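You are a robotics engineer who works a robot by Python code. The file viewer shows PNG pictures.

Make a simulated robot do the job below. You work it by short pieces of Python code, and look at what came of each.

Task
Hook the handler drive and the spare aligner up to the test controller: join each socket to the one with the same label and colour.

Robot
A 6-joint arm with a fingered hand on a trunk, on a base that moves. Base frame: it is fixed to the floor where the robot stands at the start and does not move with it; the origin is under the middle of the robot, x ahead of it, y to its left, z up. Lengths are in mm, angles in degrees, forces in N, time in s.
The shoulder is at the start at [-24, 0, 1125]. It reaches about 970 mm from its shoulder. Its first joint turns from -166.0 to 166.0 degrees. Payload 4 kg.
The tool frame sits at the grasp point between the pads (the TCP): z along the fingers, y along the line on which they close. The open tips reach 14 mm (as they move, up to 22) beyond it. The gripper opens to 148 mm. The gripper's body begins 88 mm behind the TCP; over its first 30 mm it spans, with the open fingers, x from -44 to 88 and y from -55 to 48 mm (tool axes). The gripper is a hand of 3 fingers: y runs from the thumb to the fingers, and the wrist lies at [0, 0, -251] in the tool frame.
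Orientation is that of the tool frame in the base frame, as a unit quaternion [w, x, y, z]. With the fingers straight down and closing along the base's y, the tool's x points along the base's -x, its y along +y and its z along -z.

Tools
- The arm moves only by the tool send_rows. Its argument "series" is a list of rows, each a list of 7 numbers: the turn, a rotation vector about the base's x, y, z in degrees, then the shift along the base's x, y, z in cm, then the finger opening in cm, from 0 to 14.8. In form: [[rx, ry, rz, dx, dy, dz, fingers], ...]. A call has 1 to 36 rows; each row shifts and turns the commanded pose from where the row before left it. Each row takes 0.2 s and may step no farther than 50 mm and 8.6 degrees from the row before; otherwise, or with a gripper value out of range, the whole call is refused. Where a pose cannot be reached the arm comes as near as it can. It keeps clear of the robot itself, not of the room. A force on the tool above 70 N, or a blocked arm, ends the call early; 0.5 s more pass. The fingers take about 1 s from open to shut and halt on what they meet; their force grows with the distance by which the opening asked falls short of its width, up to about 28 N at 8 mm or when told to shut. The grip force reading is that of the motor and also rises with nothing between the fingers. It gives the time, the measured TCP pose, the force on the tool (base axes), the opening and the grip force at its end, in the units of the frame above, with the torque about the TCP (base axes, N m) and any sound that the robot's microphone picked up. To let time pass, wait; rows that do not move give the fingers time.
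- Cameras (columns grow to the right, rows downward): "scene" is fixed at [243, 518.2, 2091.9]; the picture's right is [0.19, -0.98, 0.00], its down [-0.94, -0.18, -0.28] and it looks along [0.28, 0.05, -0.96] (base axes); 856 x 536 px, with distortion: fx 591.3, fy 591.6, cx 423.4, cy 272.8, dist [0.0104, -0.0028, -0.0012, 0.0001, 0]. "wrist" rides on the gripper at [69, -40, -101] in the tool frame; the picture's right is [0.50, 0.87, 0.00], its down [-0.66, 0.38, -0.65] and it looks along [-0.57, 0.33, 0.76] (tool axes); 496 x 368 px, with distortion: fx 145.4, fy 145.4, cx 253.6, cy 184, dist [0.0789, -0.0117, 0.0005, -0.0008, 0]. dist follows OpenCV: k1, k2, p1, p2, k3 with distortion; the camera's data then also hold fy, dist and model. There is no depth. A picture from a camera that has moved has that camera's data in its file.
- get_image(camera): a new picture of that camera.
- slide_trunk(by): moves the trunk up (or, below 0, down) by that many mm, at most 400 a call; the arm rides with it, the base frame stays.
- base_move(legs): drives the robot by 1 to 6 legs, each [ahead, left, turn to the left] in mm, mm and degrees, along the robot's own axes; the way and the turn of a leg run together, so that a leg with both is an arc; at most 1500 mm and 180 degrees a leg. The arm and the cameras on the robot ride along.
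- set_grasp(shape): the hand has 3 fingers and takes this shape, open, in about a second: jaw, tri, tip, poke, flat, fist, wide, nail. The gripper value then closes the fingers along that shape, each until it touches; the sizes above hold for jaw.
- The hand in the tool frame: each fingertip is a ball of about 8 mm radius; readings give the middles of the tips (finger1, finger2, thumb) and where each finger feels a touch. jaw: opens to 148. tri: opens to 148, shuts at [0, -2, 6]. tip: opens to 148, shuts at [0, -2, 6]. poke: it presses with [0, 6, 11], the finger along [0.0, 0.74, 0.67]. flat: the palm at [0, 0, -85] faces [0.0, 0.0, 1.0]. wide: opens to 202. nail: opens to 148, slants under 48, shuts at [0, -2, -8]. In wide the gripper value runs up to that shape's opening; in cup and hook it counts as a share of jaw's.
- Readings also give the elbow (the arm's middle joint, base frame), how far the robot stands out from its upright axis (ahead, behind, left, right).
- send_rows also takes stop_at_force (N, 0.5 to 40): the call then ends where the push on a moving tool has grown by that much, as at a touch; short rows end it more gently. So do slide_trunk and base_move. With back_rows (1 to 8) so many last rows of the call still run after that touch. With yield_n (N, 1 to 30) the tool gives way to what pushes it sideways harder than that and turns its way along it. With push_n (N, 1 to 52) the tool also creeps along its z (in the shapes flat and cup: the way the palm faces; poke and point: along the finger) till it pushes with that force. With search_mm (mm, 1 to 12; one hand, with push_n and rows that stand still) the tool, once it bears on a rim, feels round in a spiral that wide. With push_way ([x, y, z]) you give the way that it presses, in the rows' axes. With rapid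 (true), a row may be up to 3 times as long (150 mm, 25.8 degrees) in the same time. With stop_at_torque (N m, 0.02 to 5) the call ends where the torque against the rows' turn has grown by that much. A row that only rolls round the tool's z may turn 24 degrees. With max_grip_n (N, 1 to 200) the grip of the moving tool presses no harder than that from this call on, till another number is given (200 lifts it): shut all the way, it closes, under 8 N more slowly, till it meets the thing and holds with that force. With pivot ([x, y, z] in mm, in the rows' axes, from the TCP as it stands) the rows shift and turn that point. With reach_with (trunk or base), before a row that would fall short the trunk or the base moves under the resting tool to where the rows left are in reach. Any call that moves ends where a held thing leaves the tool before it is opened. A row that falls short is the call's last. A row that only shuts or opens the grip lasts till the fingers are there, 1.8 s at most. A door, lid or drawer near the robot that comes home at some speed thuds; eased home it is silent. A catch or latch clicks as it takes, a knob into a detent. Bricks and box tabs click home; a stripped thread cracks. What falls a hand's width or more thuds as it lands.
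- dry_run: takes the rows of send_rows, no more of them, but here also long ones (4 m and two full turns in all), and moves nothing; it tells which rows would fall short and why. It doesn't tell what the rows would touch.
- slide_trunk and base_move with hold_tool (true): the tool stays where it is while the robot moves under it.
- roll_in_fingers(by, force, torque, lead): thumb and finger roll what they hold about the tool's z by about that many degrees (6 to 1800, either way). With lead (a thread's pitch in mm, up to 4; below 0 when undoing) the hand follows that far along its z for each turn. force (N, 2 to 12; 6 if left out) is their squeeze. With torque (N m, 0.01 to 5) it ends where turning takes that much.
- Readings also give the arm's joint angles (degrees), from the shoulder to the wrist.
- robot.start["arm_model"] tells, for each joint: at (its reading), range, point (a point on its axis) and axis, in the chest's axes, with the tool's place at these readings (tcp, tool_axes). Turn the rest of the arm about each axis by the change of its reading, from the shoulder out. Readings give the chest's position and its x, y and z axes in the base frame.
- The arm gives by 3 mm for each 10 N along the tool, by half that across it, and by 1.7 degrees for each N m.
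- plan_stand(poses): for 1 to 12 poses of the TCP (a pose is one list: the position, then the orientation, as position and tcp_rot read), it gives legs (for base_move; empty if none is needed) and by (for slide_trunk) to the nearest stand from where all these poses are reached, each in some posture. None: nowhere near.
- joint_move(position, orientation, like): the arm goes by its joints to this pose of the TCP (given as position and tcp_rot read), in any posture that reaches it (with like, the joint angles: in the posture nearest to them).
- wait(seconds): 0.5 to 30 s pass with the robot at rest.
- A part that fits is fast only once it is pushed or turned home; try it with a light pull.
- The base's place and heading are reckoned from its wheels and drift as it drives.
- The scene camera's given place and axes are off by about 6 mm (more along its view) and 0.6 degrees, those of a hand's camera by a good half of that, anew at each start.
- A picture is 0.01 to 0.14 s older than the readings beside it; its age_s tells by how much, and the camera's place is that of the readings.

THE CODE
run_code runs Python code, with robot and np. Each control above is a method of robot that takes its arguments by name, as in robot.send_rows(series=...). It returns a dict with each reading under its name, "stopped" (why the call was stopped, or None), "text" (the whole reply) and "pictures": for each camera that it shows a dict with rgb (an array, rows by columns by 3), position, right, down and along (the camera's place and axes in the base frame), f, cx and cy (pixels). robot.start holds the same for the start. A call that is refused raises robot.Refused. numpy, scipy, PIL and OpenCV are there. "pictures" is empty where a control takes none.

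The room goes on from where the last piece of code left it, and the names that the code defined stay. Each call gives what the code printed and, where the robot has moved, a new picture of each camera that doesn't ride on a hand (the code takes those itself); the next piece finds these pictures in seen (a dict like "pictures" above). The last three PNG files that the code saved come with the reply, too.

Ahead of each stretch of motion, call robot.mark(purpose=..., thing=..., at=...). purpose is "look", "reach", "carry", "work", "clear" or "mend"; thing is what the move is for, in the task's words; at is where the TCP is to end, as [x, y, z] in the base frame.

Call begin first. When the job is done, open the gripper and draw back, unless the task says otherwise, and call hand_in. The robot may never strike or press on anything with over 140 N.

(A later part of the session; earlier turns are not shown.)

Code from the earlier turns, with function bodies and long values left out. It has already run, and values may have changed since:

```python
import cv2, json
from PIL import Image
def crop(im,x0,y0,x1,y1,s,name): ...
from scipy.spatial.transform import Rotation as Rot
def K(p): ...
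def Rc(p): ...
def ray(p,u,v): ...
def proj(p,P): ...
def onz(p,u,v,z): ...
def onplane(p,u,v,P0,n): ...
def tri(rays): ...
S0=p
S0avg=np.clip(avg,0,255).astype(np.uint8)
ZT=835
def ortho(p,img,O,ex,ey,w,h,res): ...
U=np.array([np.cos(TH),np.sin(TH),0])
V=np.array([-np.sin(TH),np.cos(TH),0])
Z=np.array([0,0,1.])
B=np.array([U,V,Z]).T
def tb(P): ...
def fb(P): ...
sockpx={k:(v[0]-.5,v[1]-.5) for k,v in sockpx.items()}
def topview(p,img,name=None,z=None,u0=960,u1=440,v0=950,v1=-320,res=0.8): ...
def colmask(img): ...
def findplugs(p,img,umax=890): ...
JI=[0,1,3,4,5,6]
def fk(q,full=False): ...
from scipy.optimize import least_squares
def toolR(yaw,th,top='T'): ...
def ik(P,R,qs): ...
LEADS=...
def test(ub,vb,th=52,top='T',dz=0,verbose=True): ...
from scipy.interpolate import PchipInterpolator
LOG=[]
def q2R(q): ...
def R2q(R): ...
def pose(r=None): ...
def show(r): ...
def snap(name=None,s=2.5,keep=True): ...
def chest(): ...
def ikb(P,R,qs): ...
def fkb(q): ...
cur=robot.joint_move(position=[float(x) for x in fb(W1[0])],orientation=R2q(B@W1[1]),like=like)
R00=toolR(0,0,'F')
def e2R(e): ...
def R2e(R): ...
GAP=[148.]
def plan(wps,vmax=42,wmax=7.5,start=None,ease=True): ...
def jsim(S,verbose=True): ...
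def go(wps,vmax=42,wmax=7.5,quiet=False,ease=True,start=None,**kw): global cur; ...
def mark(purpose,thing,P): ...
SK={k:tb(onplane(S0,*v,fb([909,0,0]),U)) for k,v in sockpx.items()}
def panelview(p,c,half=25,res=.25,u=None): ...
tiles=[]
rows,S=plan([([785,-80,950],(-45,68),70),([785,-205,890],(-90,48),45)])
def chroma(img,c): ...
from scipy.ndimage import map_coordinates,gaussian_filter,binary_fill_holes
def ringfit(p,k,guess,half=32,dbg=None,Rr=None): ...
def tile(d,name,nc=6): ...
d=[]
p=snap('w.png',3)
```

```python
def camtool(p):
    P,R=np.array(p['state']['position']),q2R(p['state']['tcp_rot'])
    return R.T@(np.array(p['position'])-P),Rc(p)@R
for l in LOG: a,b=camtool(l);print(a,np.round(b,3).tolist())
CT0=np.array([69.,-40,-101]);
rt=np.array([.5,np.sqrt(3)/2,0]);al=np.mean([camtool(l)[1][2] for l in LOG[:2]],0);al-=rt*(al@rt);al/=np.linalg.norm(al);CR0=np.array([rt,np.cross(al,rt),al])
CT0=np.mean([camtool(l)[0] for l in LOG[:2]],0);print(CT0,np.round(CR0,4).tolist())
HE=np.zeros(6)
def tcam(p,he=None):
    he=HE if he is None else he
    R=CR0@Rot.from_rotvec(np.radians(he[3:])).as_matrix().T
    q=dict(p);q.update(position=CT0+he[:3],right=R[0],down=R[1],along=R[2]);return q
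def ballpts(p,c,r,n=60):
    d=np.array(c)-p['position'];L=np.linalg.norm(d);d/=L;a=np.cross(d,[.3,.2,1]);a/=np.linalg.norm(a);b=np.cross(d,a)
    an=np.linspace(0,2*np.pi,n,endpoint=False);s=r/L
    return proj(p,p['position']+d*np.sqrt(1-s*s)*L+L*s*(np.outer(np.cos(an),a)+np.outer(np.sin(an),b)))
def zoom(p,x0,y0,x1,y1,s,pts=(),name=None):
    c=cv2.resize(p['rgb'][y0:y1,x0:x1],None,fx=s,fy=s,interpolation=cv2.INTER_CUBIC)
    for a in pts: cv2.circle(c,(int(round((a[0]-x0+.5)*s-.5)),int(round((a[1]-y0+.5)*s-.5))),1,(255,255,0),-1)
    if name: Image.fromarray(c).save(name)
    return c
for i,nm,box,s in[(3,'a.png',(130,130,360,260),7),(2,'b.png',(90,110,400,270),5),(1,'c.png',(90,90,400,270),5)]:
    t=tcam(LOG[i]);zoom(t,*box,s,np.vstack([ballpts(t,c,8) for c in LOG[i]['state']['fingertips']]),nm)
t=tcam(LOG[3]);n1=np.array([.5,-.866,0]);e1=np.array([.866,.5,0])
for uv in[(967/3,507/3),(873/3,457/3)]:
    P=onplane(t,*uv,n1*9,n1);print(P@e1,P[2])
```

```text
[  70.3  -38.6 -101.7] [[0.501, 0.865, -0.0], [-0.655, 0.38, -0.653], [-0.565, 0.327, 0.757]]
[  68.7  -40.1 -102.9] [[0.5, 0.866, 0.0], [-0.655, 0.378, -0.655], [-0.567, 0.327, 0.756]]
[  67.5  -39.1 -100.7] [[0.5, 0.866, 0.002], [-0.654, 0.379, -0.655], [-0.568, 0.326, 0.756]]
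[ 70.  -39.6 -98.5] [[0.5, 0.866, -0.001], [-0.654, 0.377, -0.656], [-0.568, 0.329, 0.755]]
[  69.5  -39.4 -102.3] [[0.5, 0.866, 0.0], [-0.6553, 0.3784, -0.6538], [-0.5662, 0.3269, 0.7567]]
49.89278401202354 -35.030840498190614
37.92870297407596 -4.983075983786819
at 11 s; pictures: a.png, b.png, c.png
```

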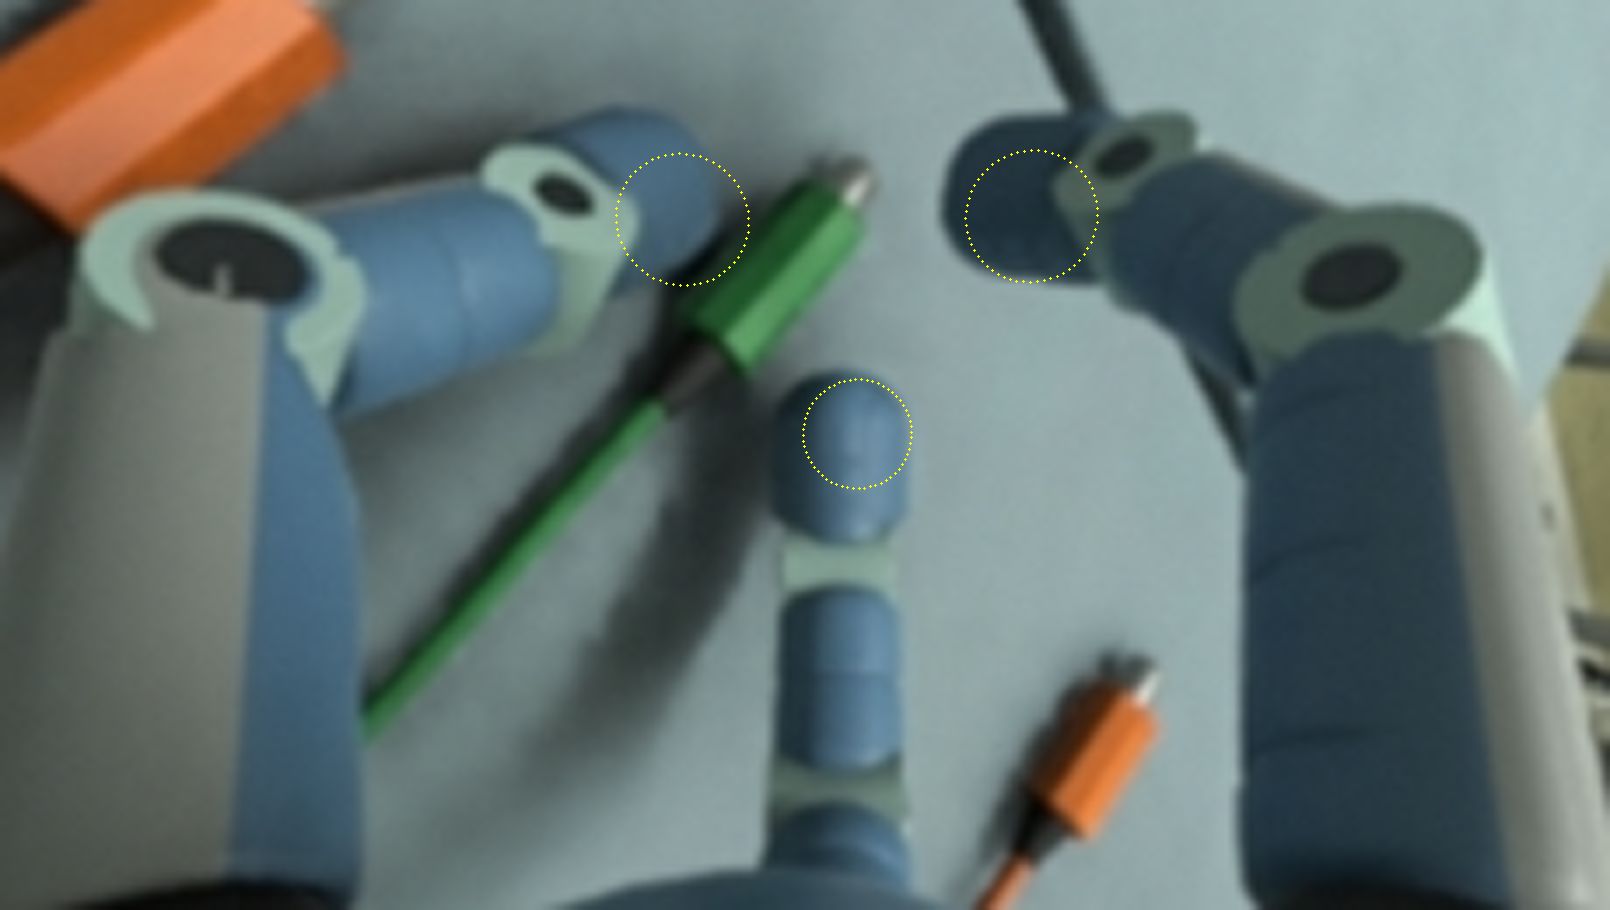

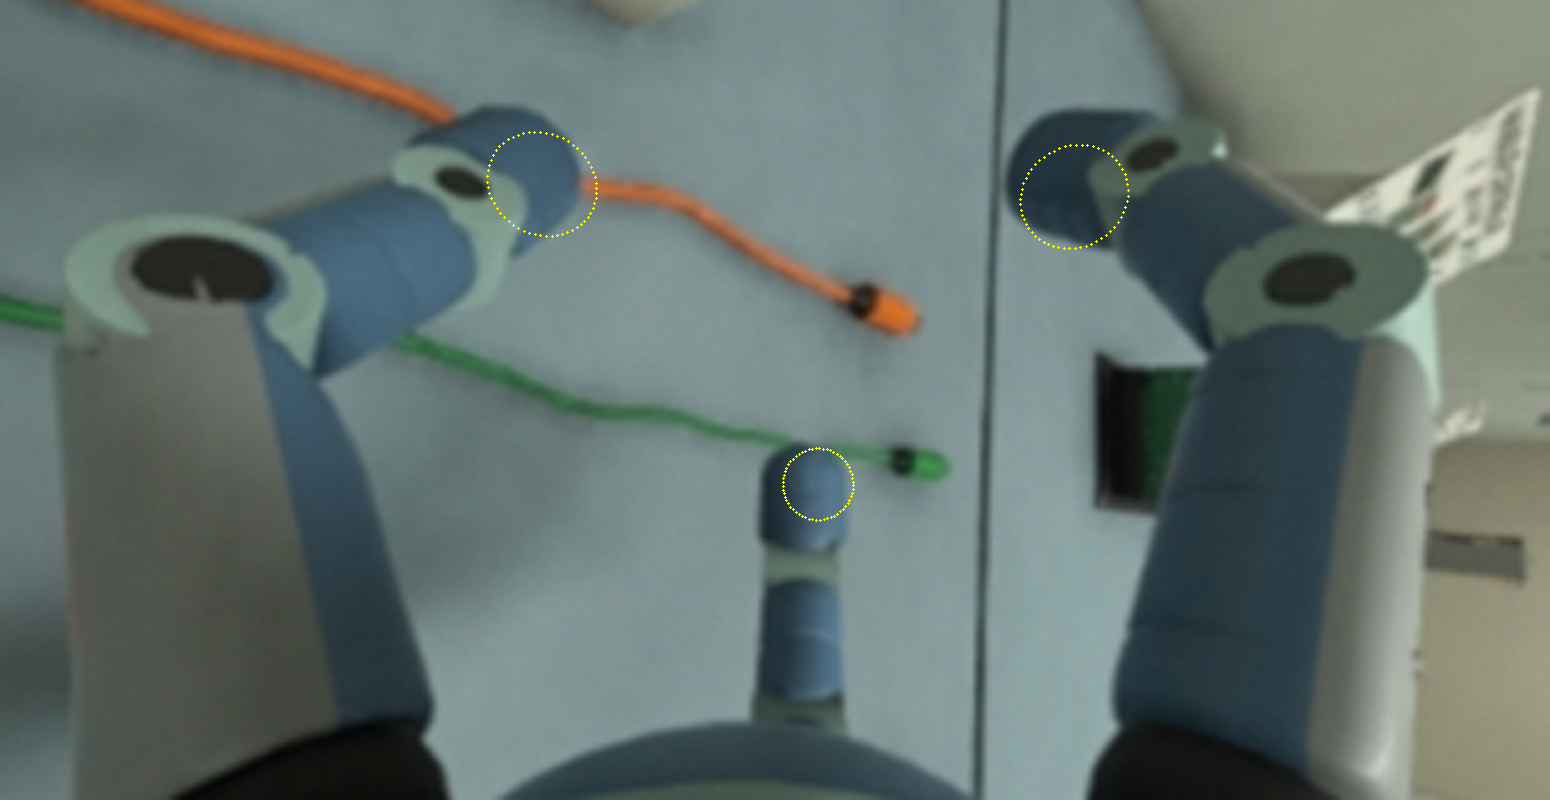

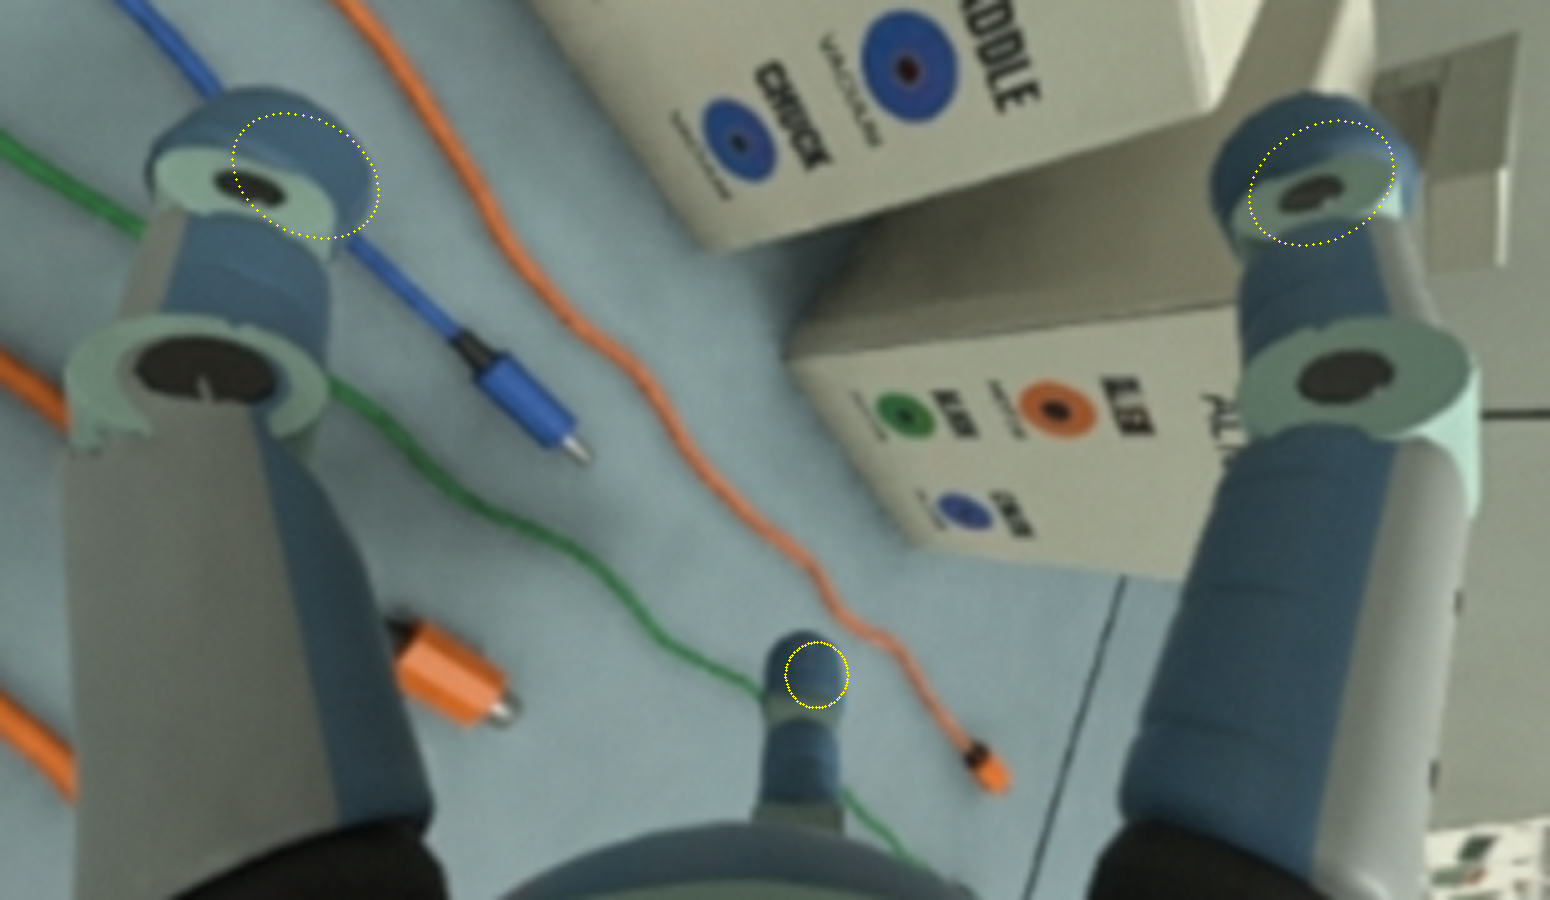

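```python
from scipy.spatial import ConvexHull
CT0=np.array([69.,-40,-101]);
def softm(img,c):
    f=img.astype(np.float32)+2;s=f.sum(2);r_,g_,b_=f[...,0]/s,f[...,1]/s,f[...,2]/s
    if c=='o': return np.clip((r_-g_-0.0)/.18,0,1)
    if c=='g': return np.clip((g_-np.maximum(r_,b_)-.04)/.12,0,1)
    return np.clip((b_-g_-.07)/.11,0,1)
DIM={'o':[18.,31.],'g':[15.,31.],'b':[13.5,31.]}
def prism(C,d,up,D,L):
    d=d/np.linalg.norm(d);s=np.cross(up,d);s/=np.linalg.norm(s);n=np.cross(d,s);an=np.radians(22.5+45*np.arange(8))
    ring=(np.outer(np.cos(an),s)+np.outer(np.sin(an),n))*D/2/np.cos(np.pi/8)
    return np.vstack([C+ring+d*L/2,C+ring-d*L/2])
def sdf(pts2,px):
    eq=ConvexHull(pts2).equations;return (px@eq[:,:2].T+eq[:,2]).max(1)
def yawd(y): return np.array([np.cos(np.radians(y)),np.sin(np.radians(y)),0])
def outline(pts2,n=8):
    h=pts2[ConvexHull(pts2).vertices];return np.vstack([np.linspace(a,b,n,endpoint=False) for a,b in zip(h,np.roll(h,-1,0))])
def fitplug(p,c,guess,yaw,zt,free=False,search=12,dbg=None,occ=None):
    """plug lying on the table; p is a camera in base axes. returns centre, yaw, (D,L), rms"""
    D,L=DIM[c];M=softm(p['rgb'],c)
    def model(x): 
        dd,ll=(x[3],x[4]) if free else (D,L)
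        return proj(p,fb(prism(np.array([x[0],x[1],zt+D/2]),yawd(x[2]),Z,dd,ll)))
    x=np.array([guess[0],guess[1],yaw]+([D,L] if free else []),float)
    def roi(x,m):
        q=model(x);a=np.maximum(np.floor(q.min(0)-m),0).astype(int);b=np.minimum(np.ceil(q.max(0)+m),np.array(M.shape[::-1])-1).astype(int)
        xs,ys=np.meshgrid(np.arange(a[0],b[0]+1),np.arange(a[1],b[1]+1));px=np.c_[xs.ravel(),ys.ravel()]
        px=px[sdf(q,px)<m]
        if occ is not None: px=px[~occ[px[:,1],px[:,0]]]
        return px,M[px[:,1],px[:,0]]
    if search:
        best=None
        for du in np.arange(-search,search+.1,3):
            for dv in np.arange(-search,search+.1,3):
                y=x.copy();y[:2]+=[du,dv];px,m=roi(y,0.01);s=m.mean() if len(m) else 0
                if best is None or s>best[0]:best=(s,y)
        x=best[1]
    for it in range(2):
        px,m=roi(x,4)
        s=least_squares(lambda y:np.clip(.5-sdf(model(y),px)/2.2,0,1)-m,x,diff_step=None,x_scale=1,loss='soft_l1',f_scale=.3,method='trf',jac='3-point');x=s.x
    if dbg is not None:
        q=model(x);c0=q.mean(0).astype(int);h=int(max(np.ptp(q,axis=0).max()*.9,14));x0=int(np.clip(c0[0]-h,0,M.shape[1]-2*h));y0=int(np.clip(c0[1]-h,0,M.shape[0]-2*h))
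        dbg.append(cv2.resize(zoom(p,x0,y0,x0+2*h,y0+2*h,max(2,int(round(160/h))),outline(q,4)),(320,320)))
    return np.array([x[0],x[1],zt+D/2]),x[2],x[3:],np.sqrt(np.mean(s.fun**2))
S0a=dict(S0);S0a['rgb']=S0avg
OBS=[]  # (camera index or 'S', name, pixel, weight)
PG={};d=[]
for k,(c,l,r_) in LEADS.items():
    for e,g,y in(('L',l,90),('R',r_,-90)):
        C,yw,_,rms=fitplug(S0a,c,g,y,835,search=0);PG[f'{k}{e}']=(c,C,yw);OBS.append(('S',f'{k}{e}',proj(S0,fb(C))[0],1/.3))
vis={0:['1L','2L','3L','4L','4R','5L','6L','6R','7L','7R','8L','9R','10L'],1:['2R','1R'],2:['1R','3R'],3:['3R','5R']}
for i,ks in vis.items():
    for k in ks:
        c,C,yw=PG[k];Cw,y2,dm,rms=fitplug(LOG[i],c,C[:2]+[-16,0],yw,835,dbg=d,free=(i in(1,3) and k in('2R','3R')))
        print(i,k,Cw-C,round(y2-yw,1),dm,round(rms,2));OBS.append((i,k,proj(LOG[i],fb(Cw))[0],1/.4))
tile(d,'a.png',5)
```

```text
0 1L [-15.5  -3.1   0. ] -0.1 [] 0.08
0 2L [-16.1  -5.8   0. ] -7.3 [] 0.23
0 3L [-15.3  -2.7   0. ] -0.6 [] 0.11
0 4L [-15.5  -1.7   0. ] -2.1 [] 0.12
0 4R [-14.8  -2.1   0. ] -1.1 [] 0.12
0 5L [-13.9  -2.4   0. ] -2.6 [] 0.18
0 6L [-15.    1.1   0. ] -19.4 [] 0.26
0 6R [-14.8  -0.9   0. ] 2.2 [] 0.22
0 7L [-15.5  -2.6   0. ] -5.6 [] 0.16
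0 7R [-14.5  -1.3   0. ] 1.4 [] 0.17
0 8L [-14.8  -2.1   0. ] -0.5 [] 0.09
0 9R [-14.3  -1.8   0. ] 0.7 [] 0.16
0 10L [-14.9  -2.2   0. ] -0.7 [] 0.13
1 2R [-19.9   3.2   0. ] 1.6 [11.5 28.7] 0.07
1 1R [-20.8  -0.3   0. ] 5.3 [] 0.18
2 1R [-17.7   1.1   0. ] 3.5 [] 0.24
2 3R [-19.    1.5   0. ] 2.5 [] 0.22
3 3R [-25.4   7.4   0. ] -0.9 [13.9 30. ] 0.1
3 5R [-30.7   7.9   0. ] 1.3 [] 0.1
at 11 s; pictures: a.png
```

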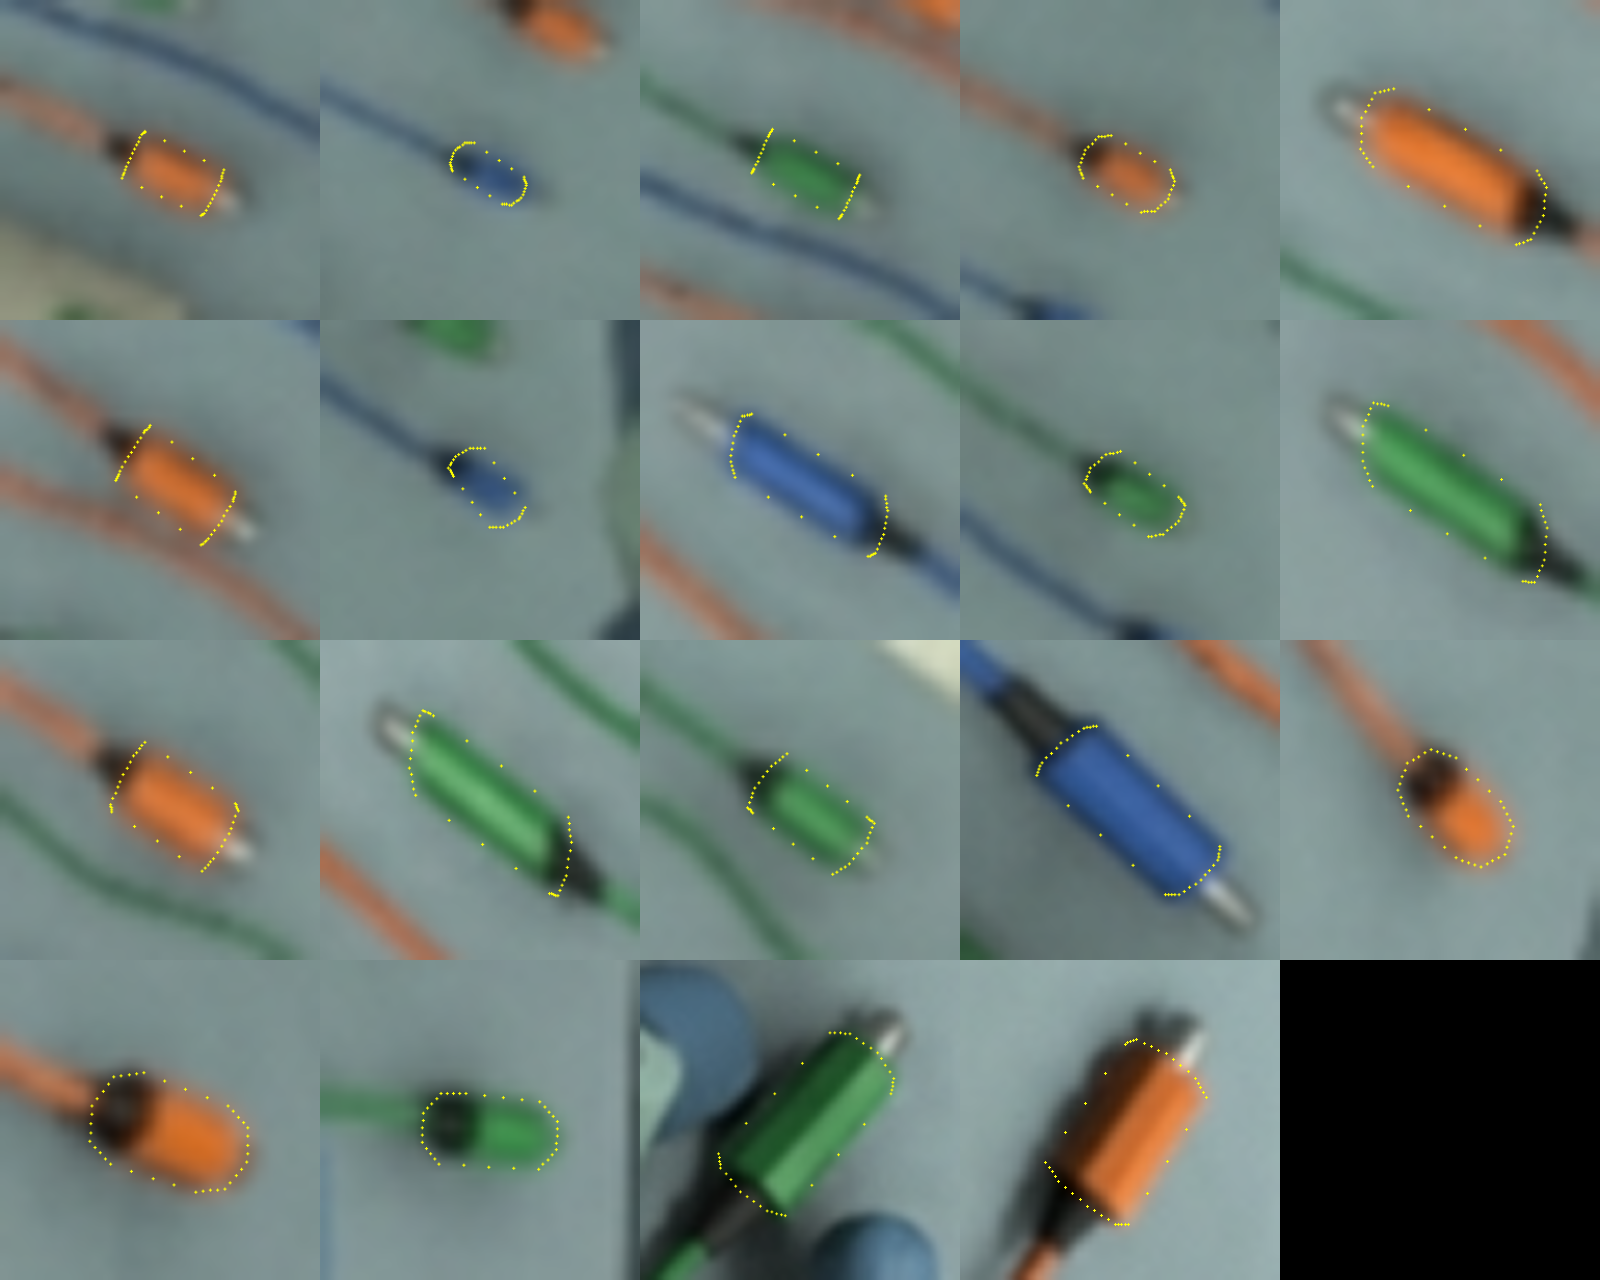

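```python
# rings in the wrist and scene pictures
SG={k:v+[-17,0,3] for k,v in SK.items()}
d=[]
for k in SK: OBS.append(('S',k,np.array(sockpx[k]),1/.35))
for i,ks in {1:['C_TURN_o','C_TURN_g','C_PADDLE_b','C_X_b','A_ALIGN_o','A_ALIGN_g','A_X_b','C_ALIGN_g'],2:['A_ALIGN_g','A_X_b']}.items():
    for k in ks:
        f=ringfit(LOG[i],k,SG[k],dbg=d)
        if f: print(i,k,f[:4]);OBS.append((i,k,f[4],1/.25))
# fingertip outline extremes: (picture, finger, direction in picture, value)
def cv(X,x0,s): return (X+.5)/s-.5+x0
FO=[(3,1,'l',cv(773,130,7)),(3,1,'r',cv(908,130,7)),(3,1,'t',cv(368,130,7)),(3,2,'r',cv(716,130,7)),(3,2,'t',cv(108,130,7)),(3,0,'l',cv(940,130,7)),(3,0,'t',cv(114,130,7)),
    (2,1,'l',cv(760,90,5)),(2,1,'r',cv(848,90,5)),(2,1,'t',cv(443,110,5)),(2,2,'r',cv(582,90,5)),(2,2,'t',cv(106,110,5)),(2,0,'l',cv(1007,90,5)),(2,0,'t',cv(109,110,5)),
    (1,1,'l',cv(765,90,5)),(1,1,'r',cv(840,90,5)),(1,1,'t',cv(630,90,5)),(1,2,'r',cv(374,90,5)),(1,2,'t',cv(86,90,5)),(1,0,'l',cv(1211,90,5)),(1,0,'t',cv(92,90,5))]
gg=np.random.default_rng(0).normal(size=(1500,3));gg/=np.linalg.norm(gg,axis=1)[:,None]
FAZ=np.radians([30,150,270])
def tipcloud(c,j,a,b):
    lat=np.array([-np.sin(FAZ[j]),np.cos(FAZ[j]),0]);return np.array(c)+gg*a+np.outer(gg@lat,lat)*(b-a)
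def toolpose(p):
    """tool pose (base axes) of a wrist picture, from the camera's reading and the call's reading"""
    R=Rc(p).T@CR0;R=Rot.from_matrix(R).as_matrix();P=np.array(p['position'])-R@CT0
    P2=np.array(p['state']['position']);R2=q2R(p['state']['tcp_rot'])
    if np.linalg.norm(P-P2)<4: P=.6*P+.4*P2
    return P,R
def wcam(p,he=None,dl=None):
    t=tcam(p,he);P,R=toolpose(p)
    if dl is not None: P=P+dl[:3];R=Rot.from_rotvec(np.radians(dl[3:])).as_matrix()@R
    t.update(position=P+R@t['position'],right=R@t['right'],down=R@t['down'],along=R@t['along']);return t
SE=np.zeros(6)
def scam(p,se=None):
    se=SE if se is None else se
    R=Rc(S0)@Rot.from_rotvec(np.radians(se[3:])).as_matrix().T;q=dict(p);q.update(position=S0['position']+se[:3],right=R[0],down=R[1],along=R[2]);return q
SN=list(SK);PN=list(PG);EXTRA=[]
def BA():
    global HE,SE,SOCK,ZT,PLUG,PU,PYAW
    views=sorted({o[0] for o in OBS if o[0]!='S'})
    x0=np.r_[HE,SE,8,10,838,892,0,0,0,np.array([SG[k][1:] for k in SN]).ravel(),np.array([PG[k][1][:2]-[16,0] for k in PN]).ravel(),np.zeros(6*len(views))]
    def unpack(x):
        S={k:np.array([x[15]+{'C':0,'H':x[17],'A':x[18]}[k[0]]-np.tan(np.radians(x[16]))*(a[0]-300),a[0],a[1]]) for k,a in zip(SN,x[19:59].reshape(-1,2))}
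        P={k:np.array([a[0],a[1],x[14]+DIM[PG[k][0]][0]/2]) for k,a in zip(PN,x[59:99].reshape(-1,2))}
        return S,P
    def f(x):
        S,P=unpack(x);pts={**S,**P};dl=x[99:].reshape(-1,6);out=[]
        for v in ['S']+views:
            cam=scam(S0,x[6:12]) if v=='S' else wcam(LOG[v],x[:6],dl[views.index(v)])
            o=[a for a in OBS if a[0]==v]
            out.append(((proj(cam,fb([pts[a[1]] for a in o]))-np.array([a[2] for a in o]))*np.array([a[3] for a in o])[:,None]).ravel())
        cache={}
        for i,j,dr,val in FO:
            if (i,j) not in cache: cache[i,j]=proj(tcam(LOG[i],x[:6]),tipcloud(LOG[i]['state']['fingertips'][j],j,x[12],x[13]))
            q=cache[i,j];out.append([({'l':q[:,0].min(),'r':q[:,0].max(),'t':q[:,1].min()}[dr]-val)/1.2])
        out+=[x[:3]/2.5,x[3:6]/.3,x[6:9]/15,x[9:12]/.8,(dl/[.7,.7,.7,.08,.08,.08]).ravel(),x[17:19]/.5]
        lo=np.array([S[k][2] for k in SN if S[k][2]<920]);hi=np.array([S[k][2] for k in SN if S[k][2]>920])
        out+=[(lo-lo.mean())/.15,(hi-hi.mean())/.15]
        out.append([(S[k][1]-S[k[:-1]+'o'][1])/.15 for k in SN if k[-1]=='g']+[(S['C_X_b'][1]-S['C_PADDLE_b'][1])/.15])
        for fn in EXTRA: out.append(fn(S,x))
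        return np.concatenate(out)
    s=least_squares(f,x0,loss='soft_l1',f_scale=1.5,max_nfev=25,x_scale='jac');x=s.x
    HE=x[:6];SE=x[6:12];ZT=x[14];SOCK,PLUG=unpack(x);PYAW=x[16]
    sd=np.sqrt(np.diag(np.linalg.inv(s.jac.T@s.jac)))
    print('HE',HE.round(2).tolist(),sd[:6].round(2).tolist(),'\nSE',SE.round(2).tolist(),'tip',x[12:14],'ZT,PU,yaw,dH,dA',x[14:19].round(2).tolist(),sd[14:19].round(2).tolist(),'rms',np.sqrt(np.mean(s.fun**2)).round(2))
    return s
import time;t0=time.time();s=BA();print(time.time()-t0)
for k in SN: print(k,SOCK[k])
print(PLUG['3R'],s.x[99:].reshape(-1,6).round(2).tolist())
```

```text
1 C_TURN_o (array([892. , 252.8, 954. ]), np.float64(13.868338659502454), np.float64(0.0987375450681508), 1.0)
1 C_TURN_g (array([892. , 253. , 886.2]), np.float64(13.846010126632153), np.float64(0.11666685801457438), 1.0)
1 C_PADDLE_b (array([892. , 185.4, 953.8]), np.float64(13.836240643663324), np.float64(0.11116939885700165), 1.0)
1 C_X_b (array([892. , 185.5, 885.9]), np.float64(13.749978125381523), np.float64(0.07929807906211589), 0.7916666666666666)
1 A_ALIGN_o (array([892. ,  57.6, 953.5]), np.float64(13.610622615612764), np.float64(0.13249517918454623), 0.4861111111111111)
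1 A_ALIGN_g (array([892.,  58., 886.]), np.float64(13.027377687845826), np.float64(0.2132758007623221), 1.0)
1 C_ALIGN_g (array([892. , 309.7, 886.3]), np.float64(13.790100097121776), np.float64(0.16934890011198184), 0.625)
2 A_ALIGN_g (array([892. ,  61.3, 889.3]), np.float64(13.790423572877032), np.float64(0.05492038465084108), 1.0)
2 A_X_b (array([892. ,  -4.2, 889. ]), np.float64(13.680288832944607), np.float64(0.1069540056345128), 0.9861111111111112)
code15:54: RuntimeWarning: Mean of empty slice.
  out+=[(lo-lo.mean())/.15,(hi-hi.mean())/.15]
numpy/_core/_methods.py:144: RuntimeWarning: invalid value encountered in scalar divide
  ret = ret.dtype.type(ret / rcount)
HE [-0.41, 3.28, 1.34, -0.1, -0.01, 0.04] [0.73, 0.63, 1.64, 0.15, 0.17, 0.14] 
SE [-6.36, -2.09, -1.12, -0.06, 0.34, -0.29] tip [10.4 10. ] ZT,PU,yaw,dH,dA [840.23, 892.51, -0.2, 0.07, 0.09] [2.29, 2.02, 0.22, 0.42, 0.38] rms 0.88
13.085548162460327
H_REACH_o [894.  692.4 955.1]
H_TURN_o [893.8 639.7 955.1]
H_LIFT_o [893.6 587.2 955.1]
H_REACH_g [894.  692.4 888.9]
H_TURN_g [893.8 639.7 888.9]
H_LIFT_g [893.6 587.2 888.9]
H_PADDLE_b [893.4 534.8 888.9]
C_LIFT_o [892.9 416.1 955.1]
C_REACH_o [892.7 360.5 955.1]
C_ALIGN_o [892.5 304.9 955.1]
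C_TURN_o [892.3 249.2 955.2]
C_PADDLE_b [892.1 183.  955.1]
C_LIFT_g [892.9 416.1 888.9]
C_REACH_g [892.7 360.5 888.9]
C_ALIGN_g [892.5 304.9 888.9]
C_TURN_g [892.3 249.2 888.9]
C_X_b [892.1 183.  888.9]
A_ALIGN_o [891.7  58.2 955.1]
A_ALIGN_g [891.7  58.2 889. ]
A_X_b [891.5  -7.2 889. ]
[ 765.6 -226.   847.7] [[-0.12, -0.15, 2.11, 0.01, -0.0, -0.14], [1.0, 0.32, -1.04, -0.02, -0.01, 0.0], [-0.64, -0.11, -1.16, -0.04, 0.02, 0.04], [5.96, -0.29, -0.69, 0.01, -0.02, 0.01]]
at 11 s; pictures: none, as the robot has not moved
```

```python
p=snap()
print(tb(p['position']),tb(LOG[3]['position']),p['age_s'],LOG[3]['age_s'])
print(tb(toolpose(p)[0]))
for zt in (838,841,844,847):
  d=[];print(zt)
  for k in['1R','3R','5R']:
    c,C,yw=PG[k];w=wcam(p)
    occ=np.zeros((368,496),bool);occ[157:200,138:185]=True
    Cw,y2,dm,rms=fitplug(w,c,PLUG[k][:2],yw,zt,dbg=d,free=True,occ=occ,search=9);print(k,Cw-PLUG[k],round(y2,1),dm,round(rms,3))
tile(d,'a.png',3)
crop(p['rgb'],0,0,496,368,3,'w.png')
```

```text
[ 836.  -163.7  980.1] [ 836.  -163.7  980.1] 0.044 0.044
[ 766.5 -211.2  883.6]
838
1R [-5.9  4.4 -2.2] -90.8 [18.  32.7] 0.08
3R [-7.1  1.6 -2.2] -90.6 [13.6 29.4] 0.094
5R [-11.4   2.   -2.2] -95.0 [16.4 30.8] 0.073
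841
1R [-5.7  4.8  0.8] -90.8 [17.6 32. ] 0.08
3R [-5.5  2.9  0.8] -90.6 [13.4 28.7] 0.094
5R [-6.3  3.1  0.8] -95.0 [16.1 30.2] 0.073
844
1R [-5.6  5.1  3.8] -90.8 [17.2 31.3] 0.08
3R [-3.8  4.2  3.8] -90.6 [13. 28.] 0.094
5R [-1.3  4.1  3.8] -95.0 [15.7 29.5] 0.073
847
1R [-5.5  5.5  6.8] -90.8 [16.8 30.5] 0.08
3R [-2.2  5.5  6.8] -90.6 [12.7 27.4] 0.094
5R [3.7 5.2 6.8] -95.0 [15.3 28.8] 0.073
at 11 s; pictures: a.png, w.png
```

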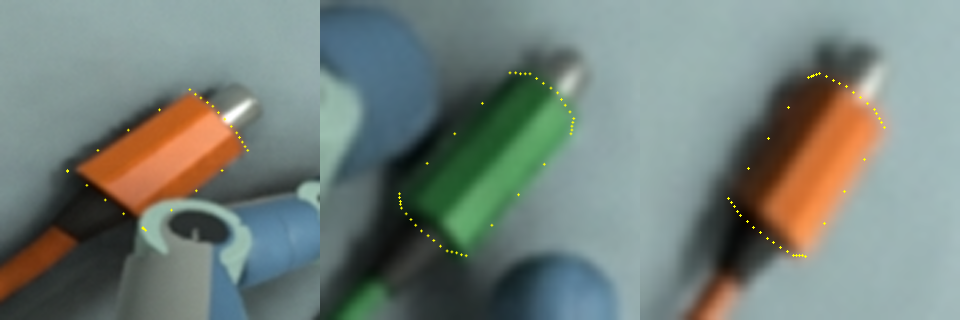

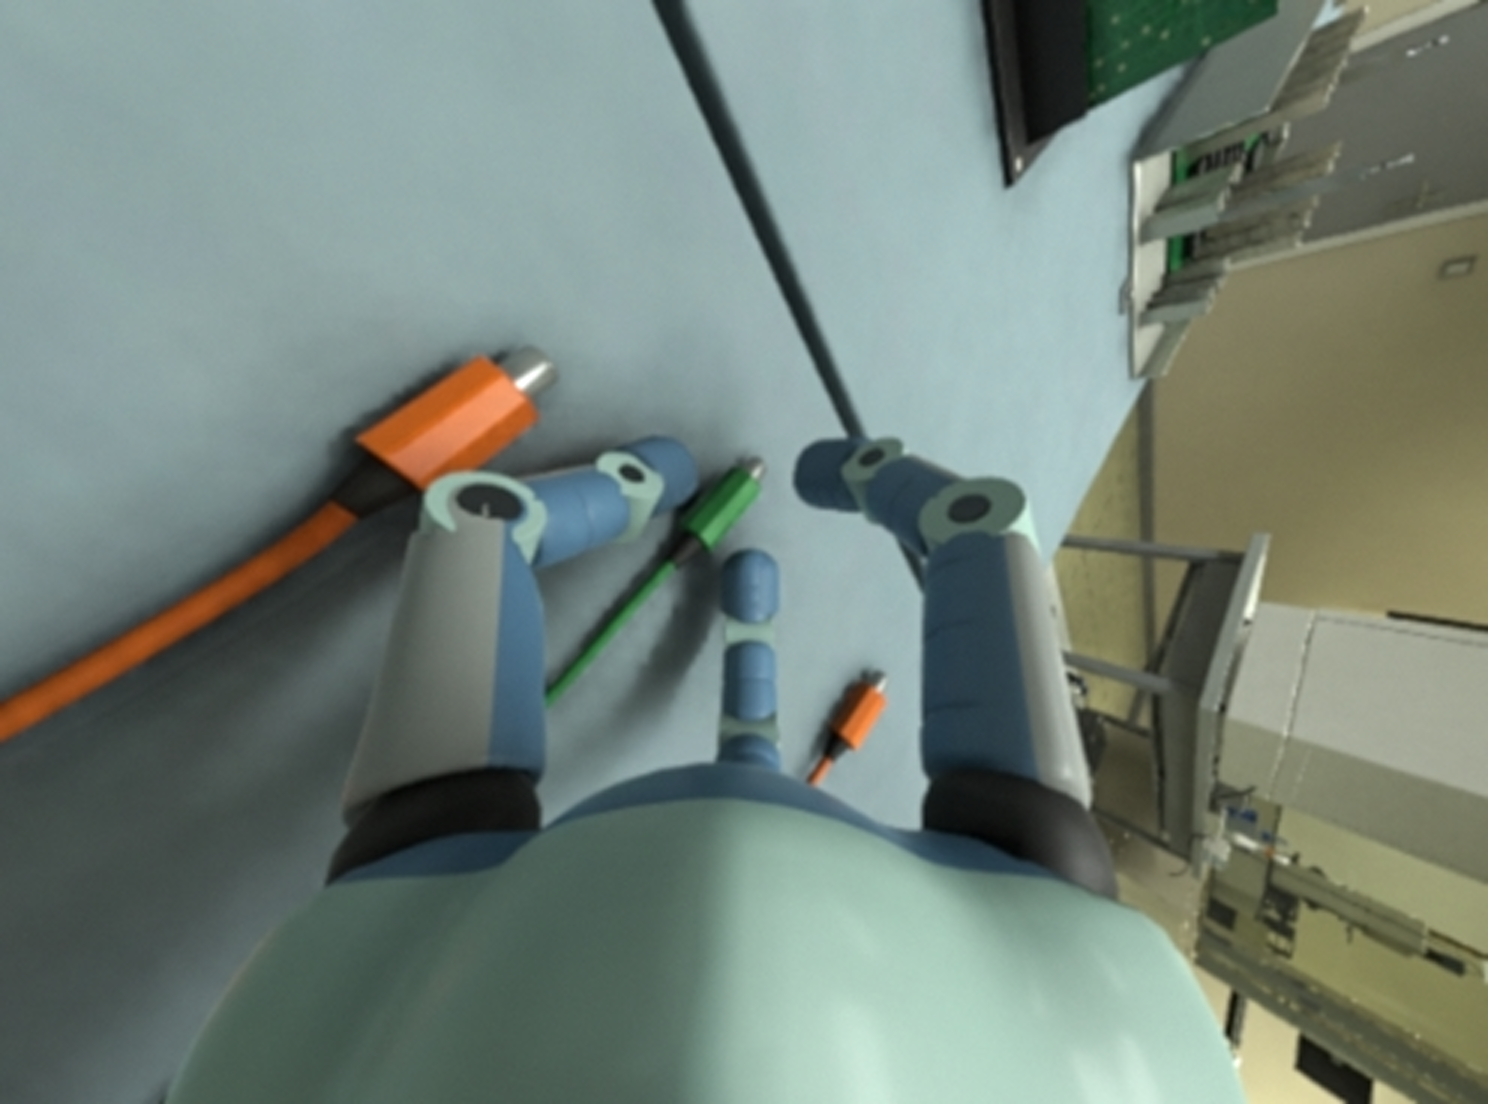

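```python
DIM={'o':[17.2,31.5],'g':[13.5,29.],'b':[12.,28.5]}
E1=np.array([np.cos(FAZ[0]),np.sin(FAZ[0]),0])
def rearocc(p,C,d,c,shape=(368,496),grow=1.5):
    D,L=DIM[c];q=proj(p,fb(np.vstack([prism(C-d*L/2,d,Z,D*.8,.01),prism(C-d*(L/2+12),d,Z,6,.01)])))
    m=np.zeros(shape,np.uint8);cv2.fillConvexPoly(m,np.round(q[ConvexHull(q).vertices]*16).astype(np.int32),1,shift=4)
    return cv2.dilate(m,np.ones((3,3),np.uint8))>0
def fingerocc(p,r=11.5):
    t=tcam(p);m=np.zeros((368,496),np.uint8)
    for j in (0,2):
        c=np.array(p['state']['fingertips'][j]);e=np.array([np.cos(FAZ[j]),np.sin(FAZ[j]),0]);rr=c@e
        kn=e*min(60,40+rr*.48)+[0,0,-35];dj=c+e*np.interp(rr,[8,25,50,80],[17,15,12,5])+[0,0,-11];bs=e*33+[0,0,-85]
        for a,b,ra in((c,dj,r),(dj,kn,r),(kn,bs,r+1)):
            q=np.vstack([ballpts(t,a,ra,24),ballpts(t,b,ra,24)]);cv2.fillConvexPoly(m,np.round(q[ConvexHull(q).vertices]).astype(np.int32),1)
    return m>0
def seeplug(p,c,guess,yaw,zt,name='a.png',search=12,free=False):
    w=wcam(p);fo=fingerocc(p);d=[]
    C,y,_,rms=fitplug(w,c,guess,yaw,zt,occ=fo,search=search)
    C,y,dm,rms=fitplug(w,c,C,y,zt,occ=fo|rearocc(w,C,yawd(y),c),search=0,dbg=d,free=free)
    if name: Image.fromarray(d[0]).save(name)
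    print('plug',C,round(y,1),dm,round(rms,3));return C,y
def here(p): P,R=toolpose(p);return tb(P),B.T@R
def tcp_for(pinch,e,r): return np.array(pinch)-e2R((list(e)+[0])[:3])@(-E1*r/2+[0,0,6.3])
zt=841.3
C,y=seeplug(p,'g',[760,-223],-90,zt,free=True)
TILT=53
pin=C-yawd(y)*(DIM['g'][1]/2-7);pin[2]=zt+8
e=(y,TILT,0);r_open=23.5
Pg=tcp_for(pin,e,r_open);print(Pg)
mark('reach','green lead',Pg)
go([(Pg+[0,0,16],e,34)],start=here(p),vmax=20,wmax=4)
p=snap('w.png',3);C2,y2=seeplug(p,'g',C,y,zt,search=3)
```

```text
plug [ 759.5 -224.5  848. ] -88.9 [12.8 27. ] 0.058
[ 759.4 -219.   862.5]
t 12.0 P [ 760.6 -219.1  880.4] F [-0.6 -0.4 -0.4] T [-0.02, -0.0, -0.01] gap 34.8 gf 0.2 stop None 
  tips [[23.0, 13.3, 6.4], [-22.5, 13.2, 6.5], [0.4, -25.0, 5.3]] q [28.4, 58.8, 0.0, 69.0, 105.8, -43.2, -1.3] {"joints allow a turn about the tool's z of": [170.0, -170.0]}
plug [ 760.  -223.9  848. ] -87.5 [] 0.122
at 12 s; pictures: scene, w.png, a.png
```

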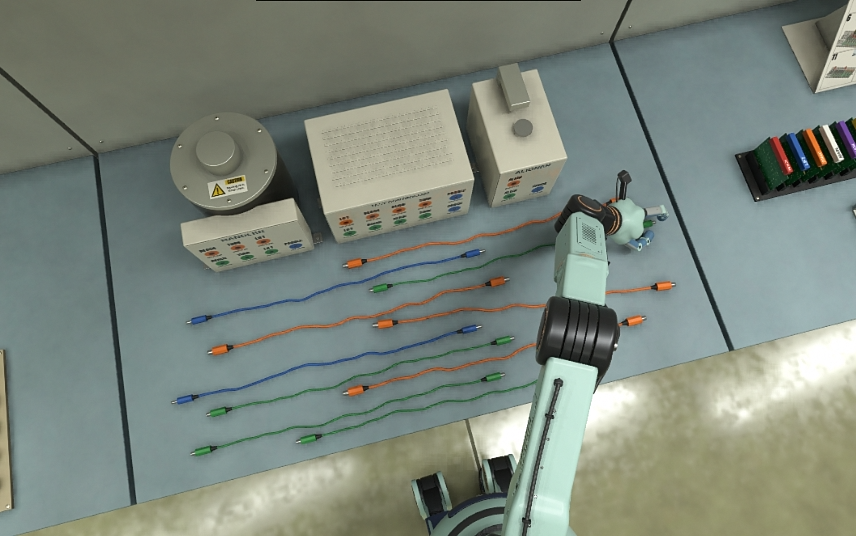

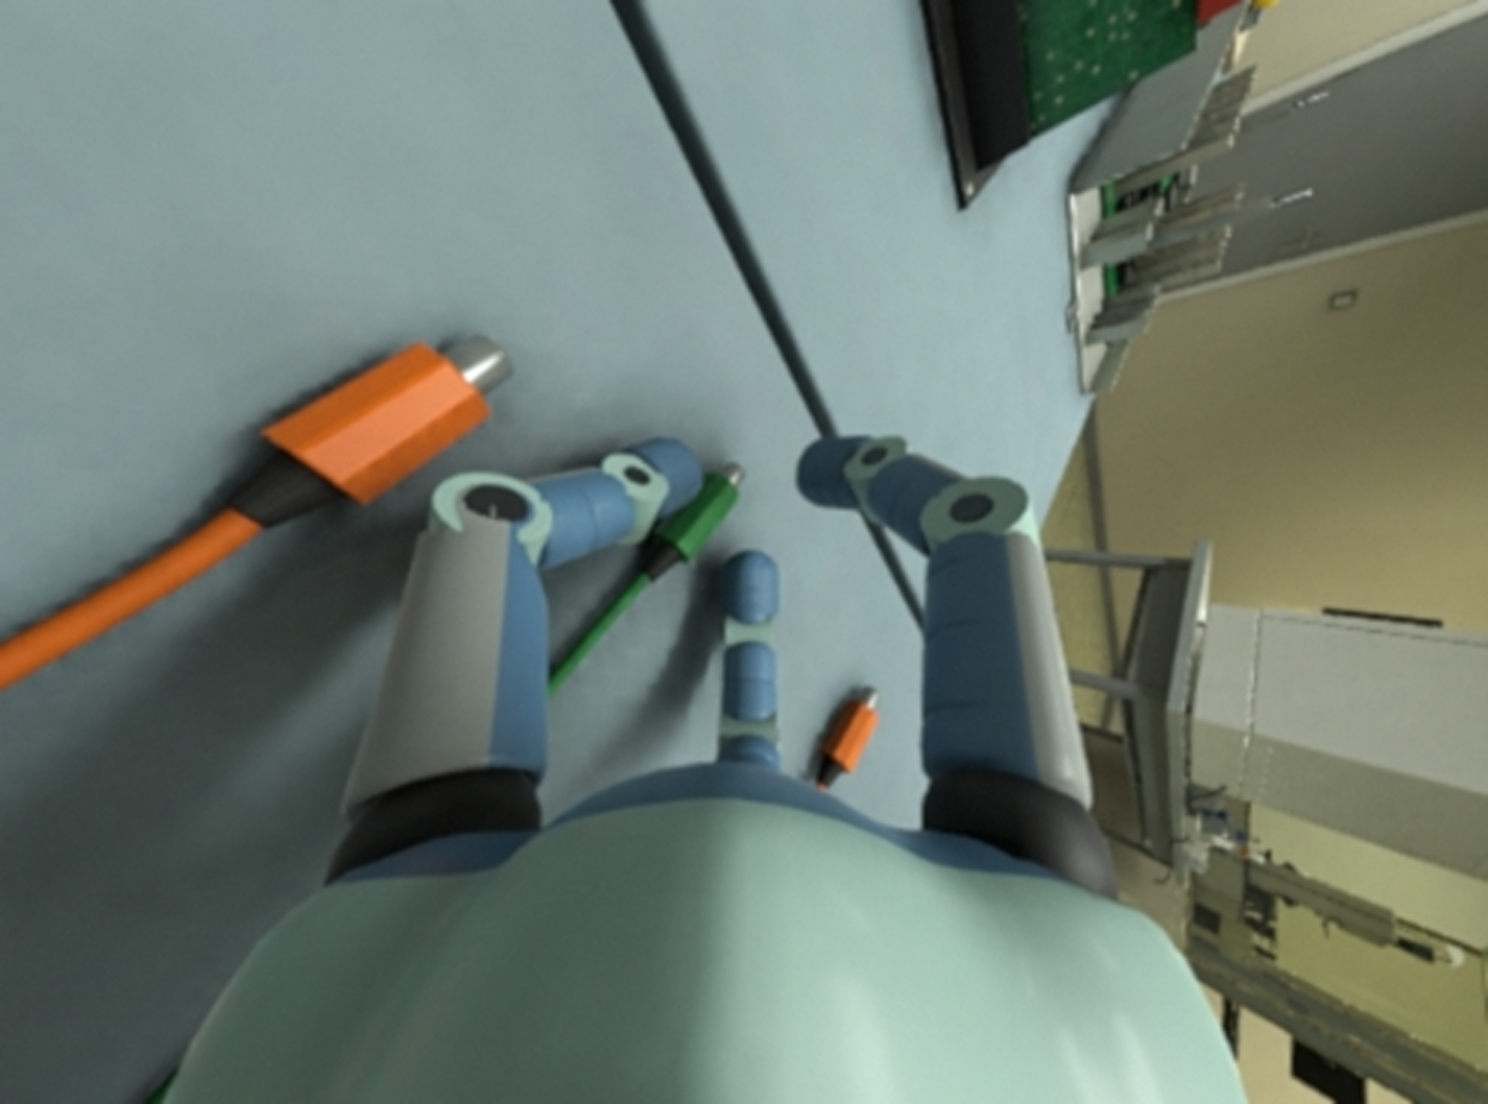

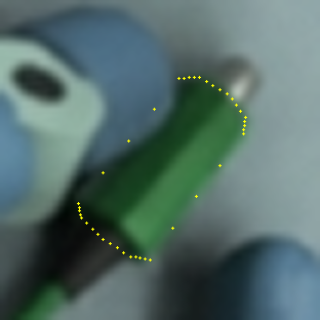

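```python
def rel(d,gap=None,n=1,rv=(0,0,0),quiet=False,extra=0,**kw):
    global cur
    g=GAP[0] if gap is None else gap
    rows=[[*map(float,B@np.array(rv,float)/n),*map(float,B@np.array(d,float)/10/n),g/10]]*n+[[0,0,0,0,0,0,g/10]]*extra
    cur=robot.send_rows(series=rows,**kw);GAP[0]=g
    if not quiet: show(cur)
    return cur
P,R=here(p);print(P,R2e(R))
rel([Pg[0]-P[0],Pg[1]-P[1],Pg[2]-P[2]-5],n=7,stop_at_force=2.5)
print(cur['text'])
p=snap();crop(p['rgb'],130,100,360,270,6,'w.png');print(here(p)[0]);C2,y2=seeplug(p,'g',C,y,zt,search=0)
```

```text
[ 760.3 -218.8  880.4] [-88.9  53.1   0.1]
t 13.3 P [ 759.4 -218.7  873.2] F [-0.2 -0.6  0.7] T [-0.04, -0.01, 0.01] gap 35.3 gf 0.1 stop stopped in row 4: the force on the tool changed by as much as was asked; the commanded pose now lies on the row's line, as far along as the tool got 
  tips [[23.0, 13.3, 6.4], [-22.5, 13.2, 6.5], [0.4, -25.0, 5.3]] q [28.4, 59.6, 0.0, 68.9, 105.2, -43.0, -0.5] {'touch': [None, None, [-4.7, -27.3, 15.4]], "joints allow a turn about the tool's z of": [170.0, -170.0], 'stopped in row 4': "the force on the tool changed by as much as was asked; the commanded pose now lies on the row's line, as far along as the tool got"}
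time: 13.3
position: [780.9, 121.4, 873.2]
tcp_rot: [0.326, 0.856, -0.262, 0.305]
contact_force: [0.1, -0.6, 0.7]
torque: [-0.03, -0.03, 0.01]
finger_gap: 35.3
grasp_force: 0.1
shape: jaw
fingertips: [[23.0, 13.3, 6.4], [-22.5, 13.2, 6.5], [0.4, -25.0, 5.3]]
touch: [-, -, [-4.7, -27.3, 15.4]]
joint angles: [28.4, 59.6, 0.0, 68.9, 105.2, -43.0, -0.5]
elbow: [423.6, 329.5, 1241.0]
joints allow a turn about the tool's z of: [170.0, -170.0]
trunk travel left (down, up): [-275.0, 42.0]
robot x, y, heading: [88.1, 352.5, 25.4]
stands out: [625.0, 278.0, 394.0, 533.0]
chest position: [38.5, 328.6, 1129.2]
chest axes: [[0.8969, 0.4219, -0.1322], [-0.4257, 0.9049, -0.0001], [0.1196, 0.0563, 0.9912]]
stopped in row 4: the force on the tool changed by as much as was asked; the commanded pose now lies on the row's line, as far along as the tool got
[ 758.9 -219.5  873. ]
plug [ 759.5 -224.6  848. ] -87.7 [] 0.07
at 13 s; pictures: scene, w.png, a.png
```

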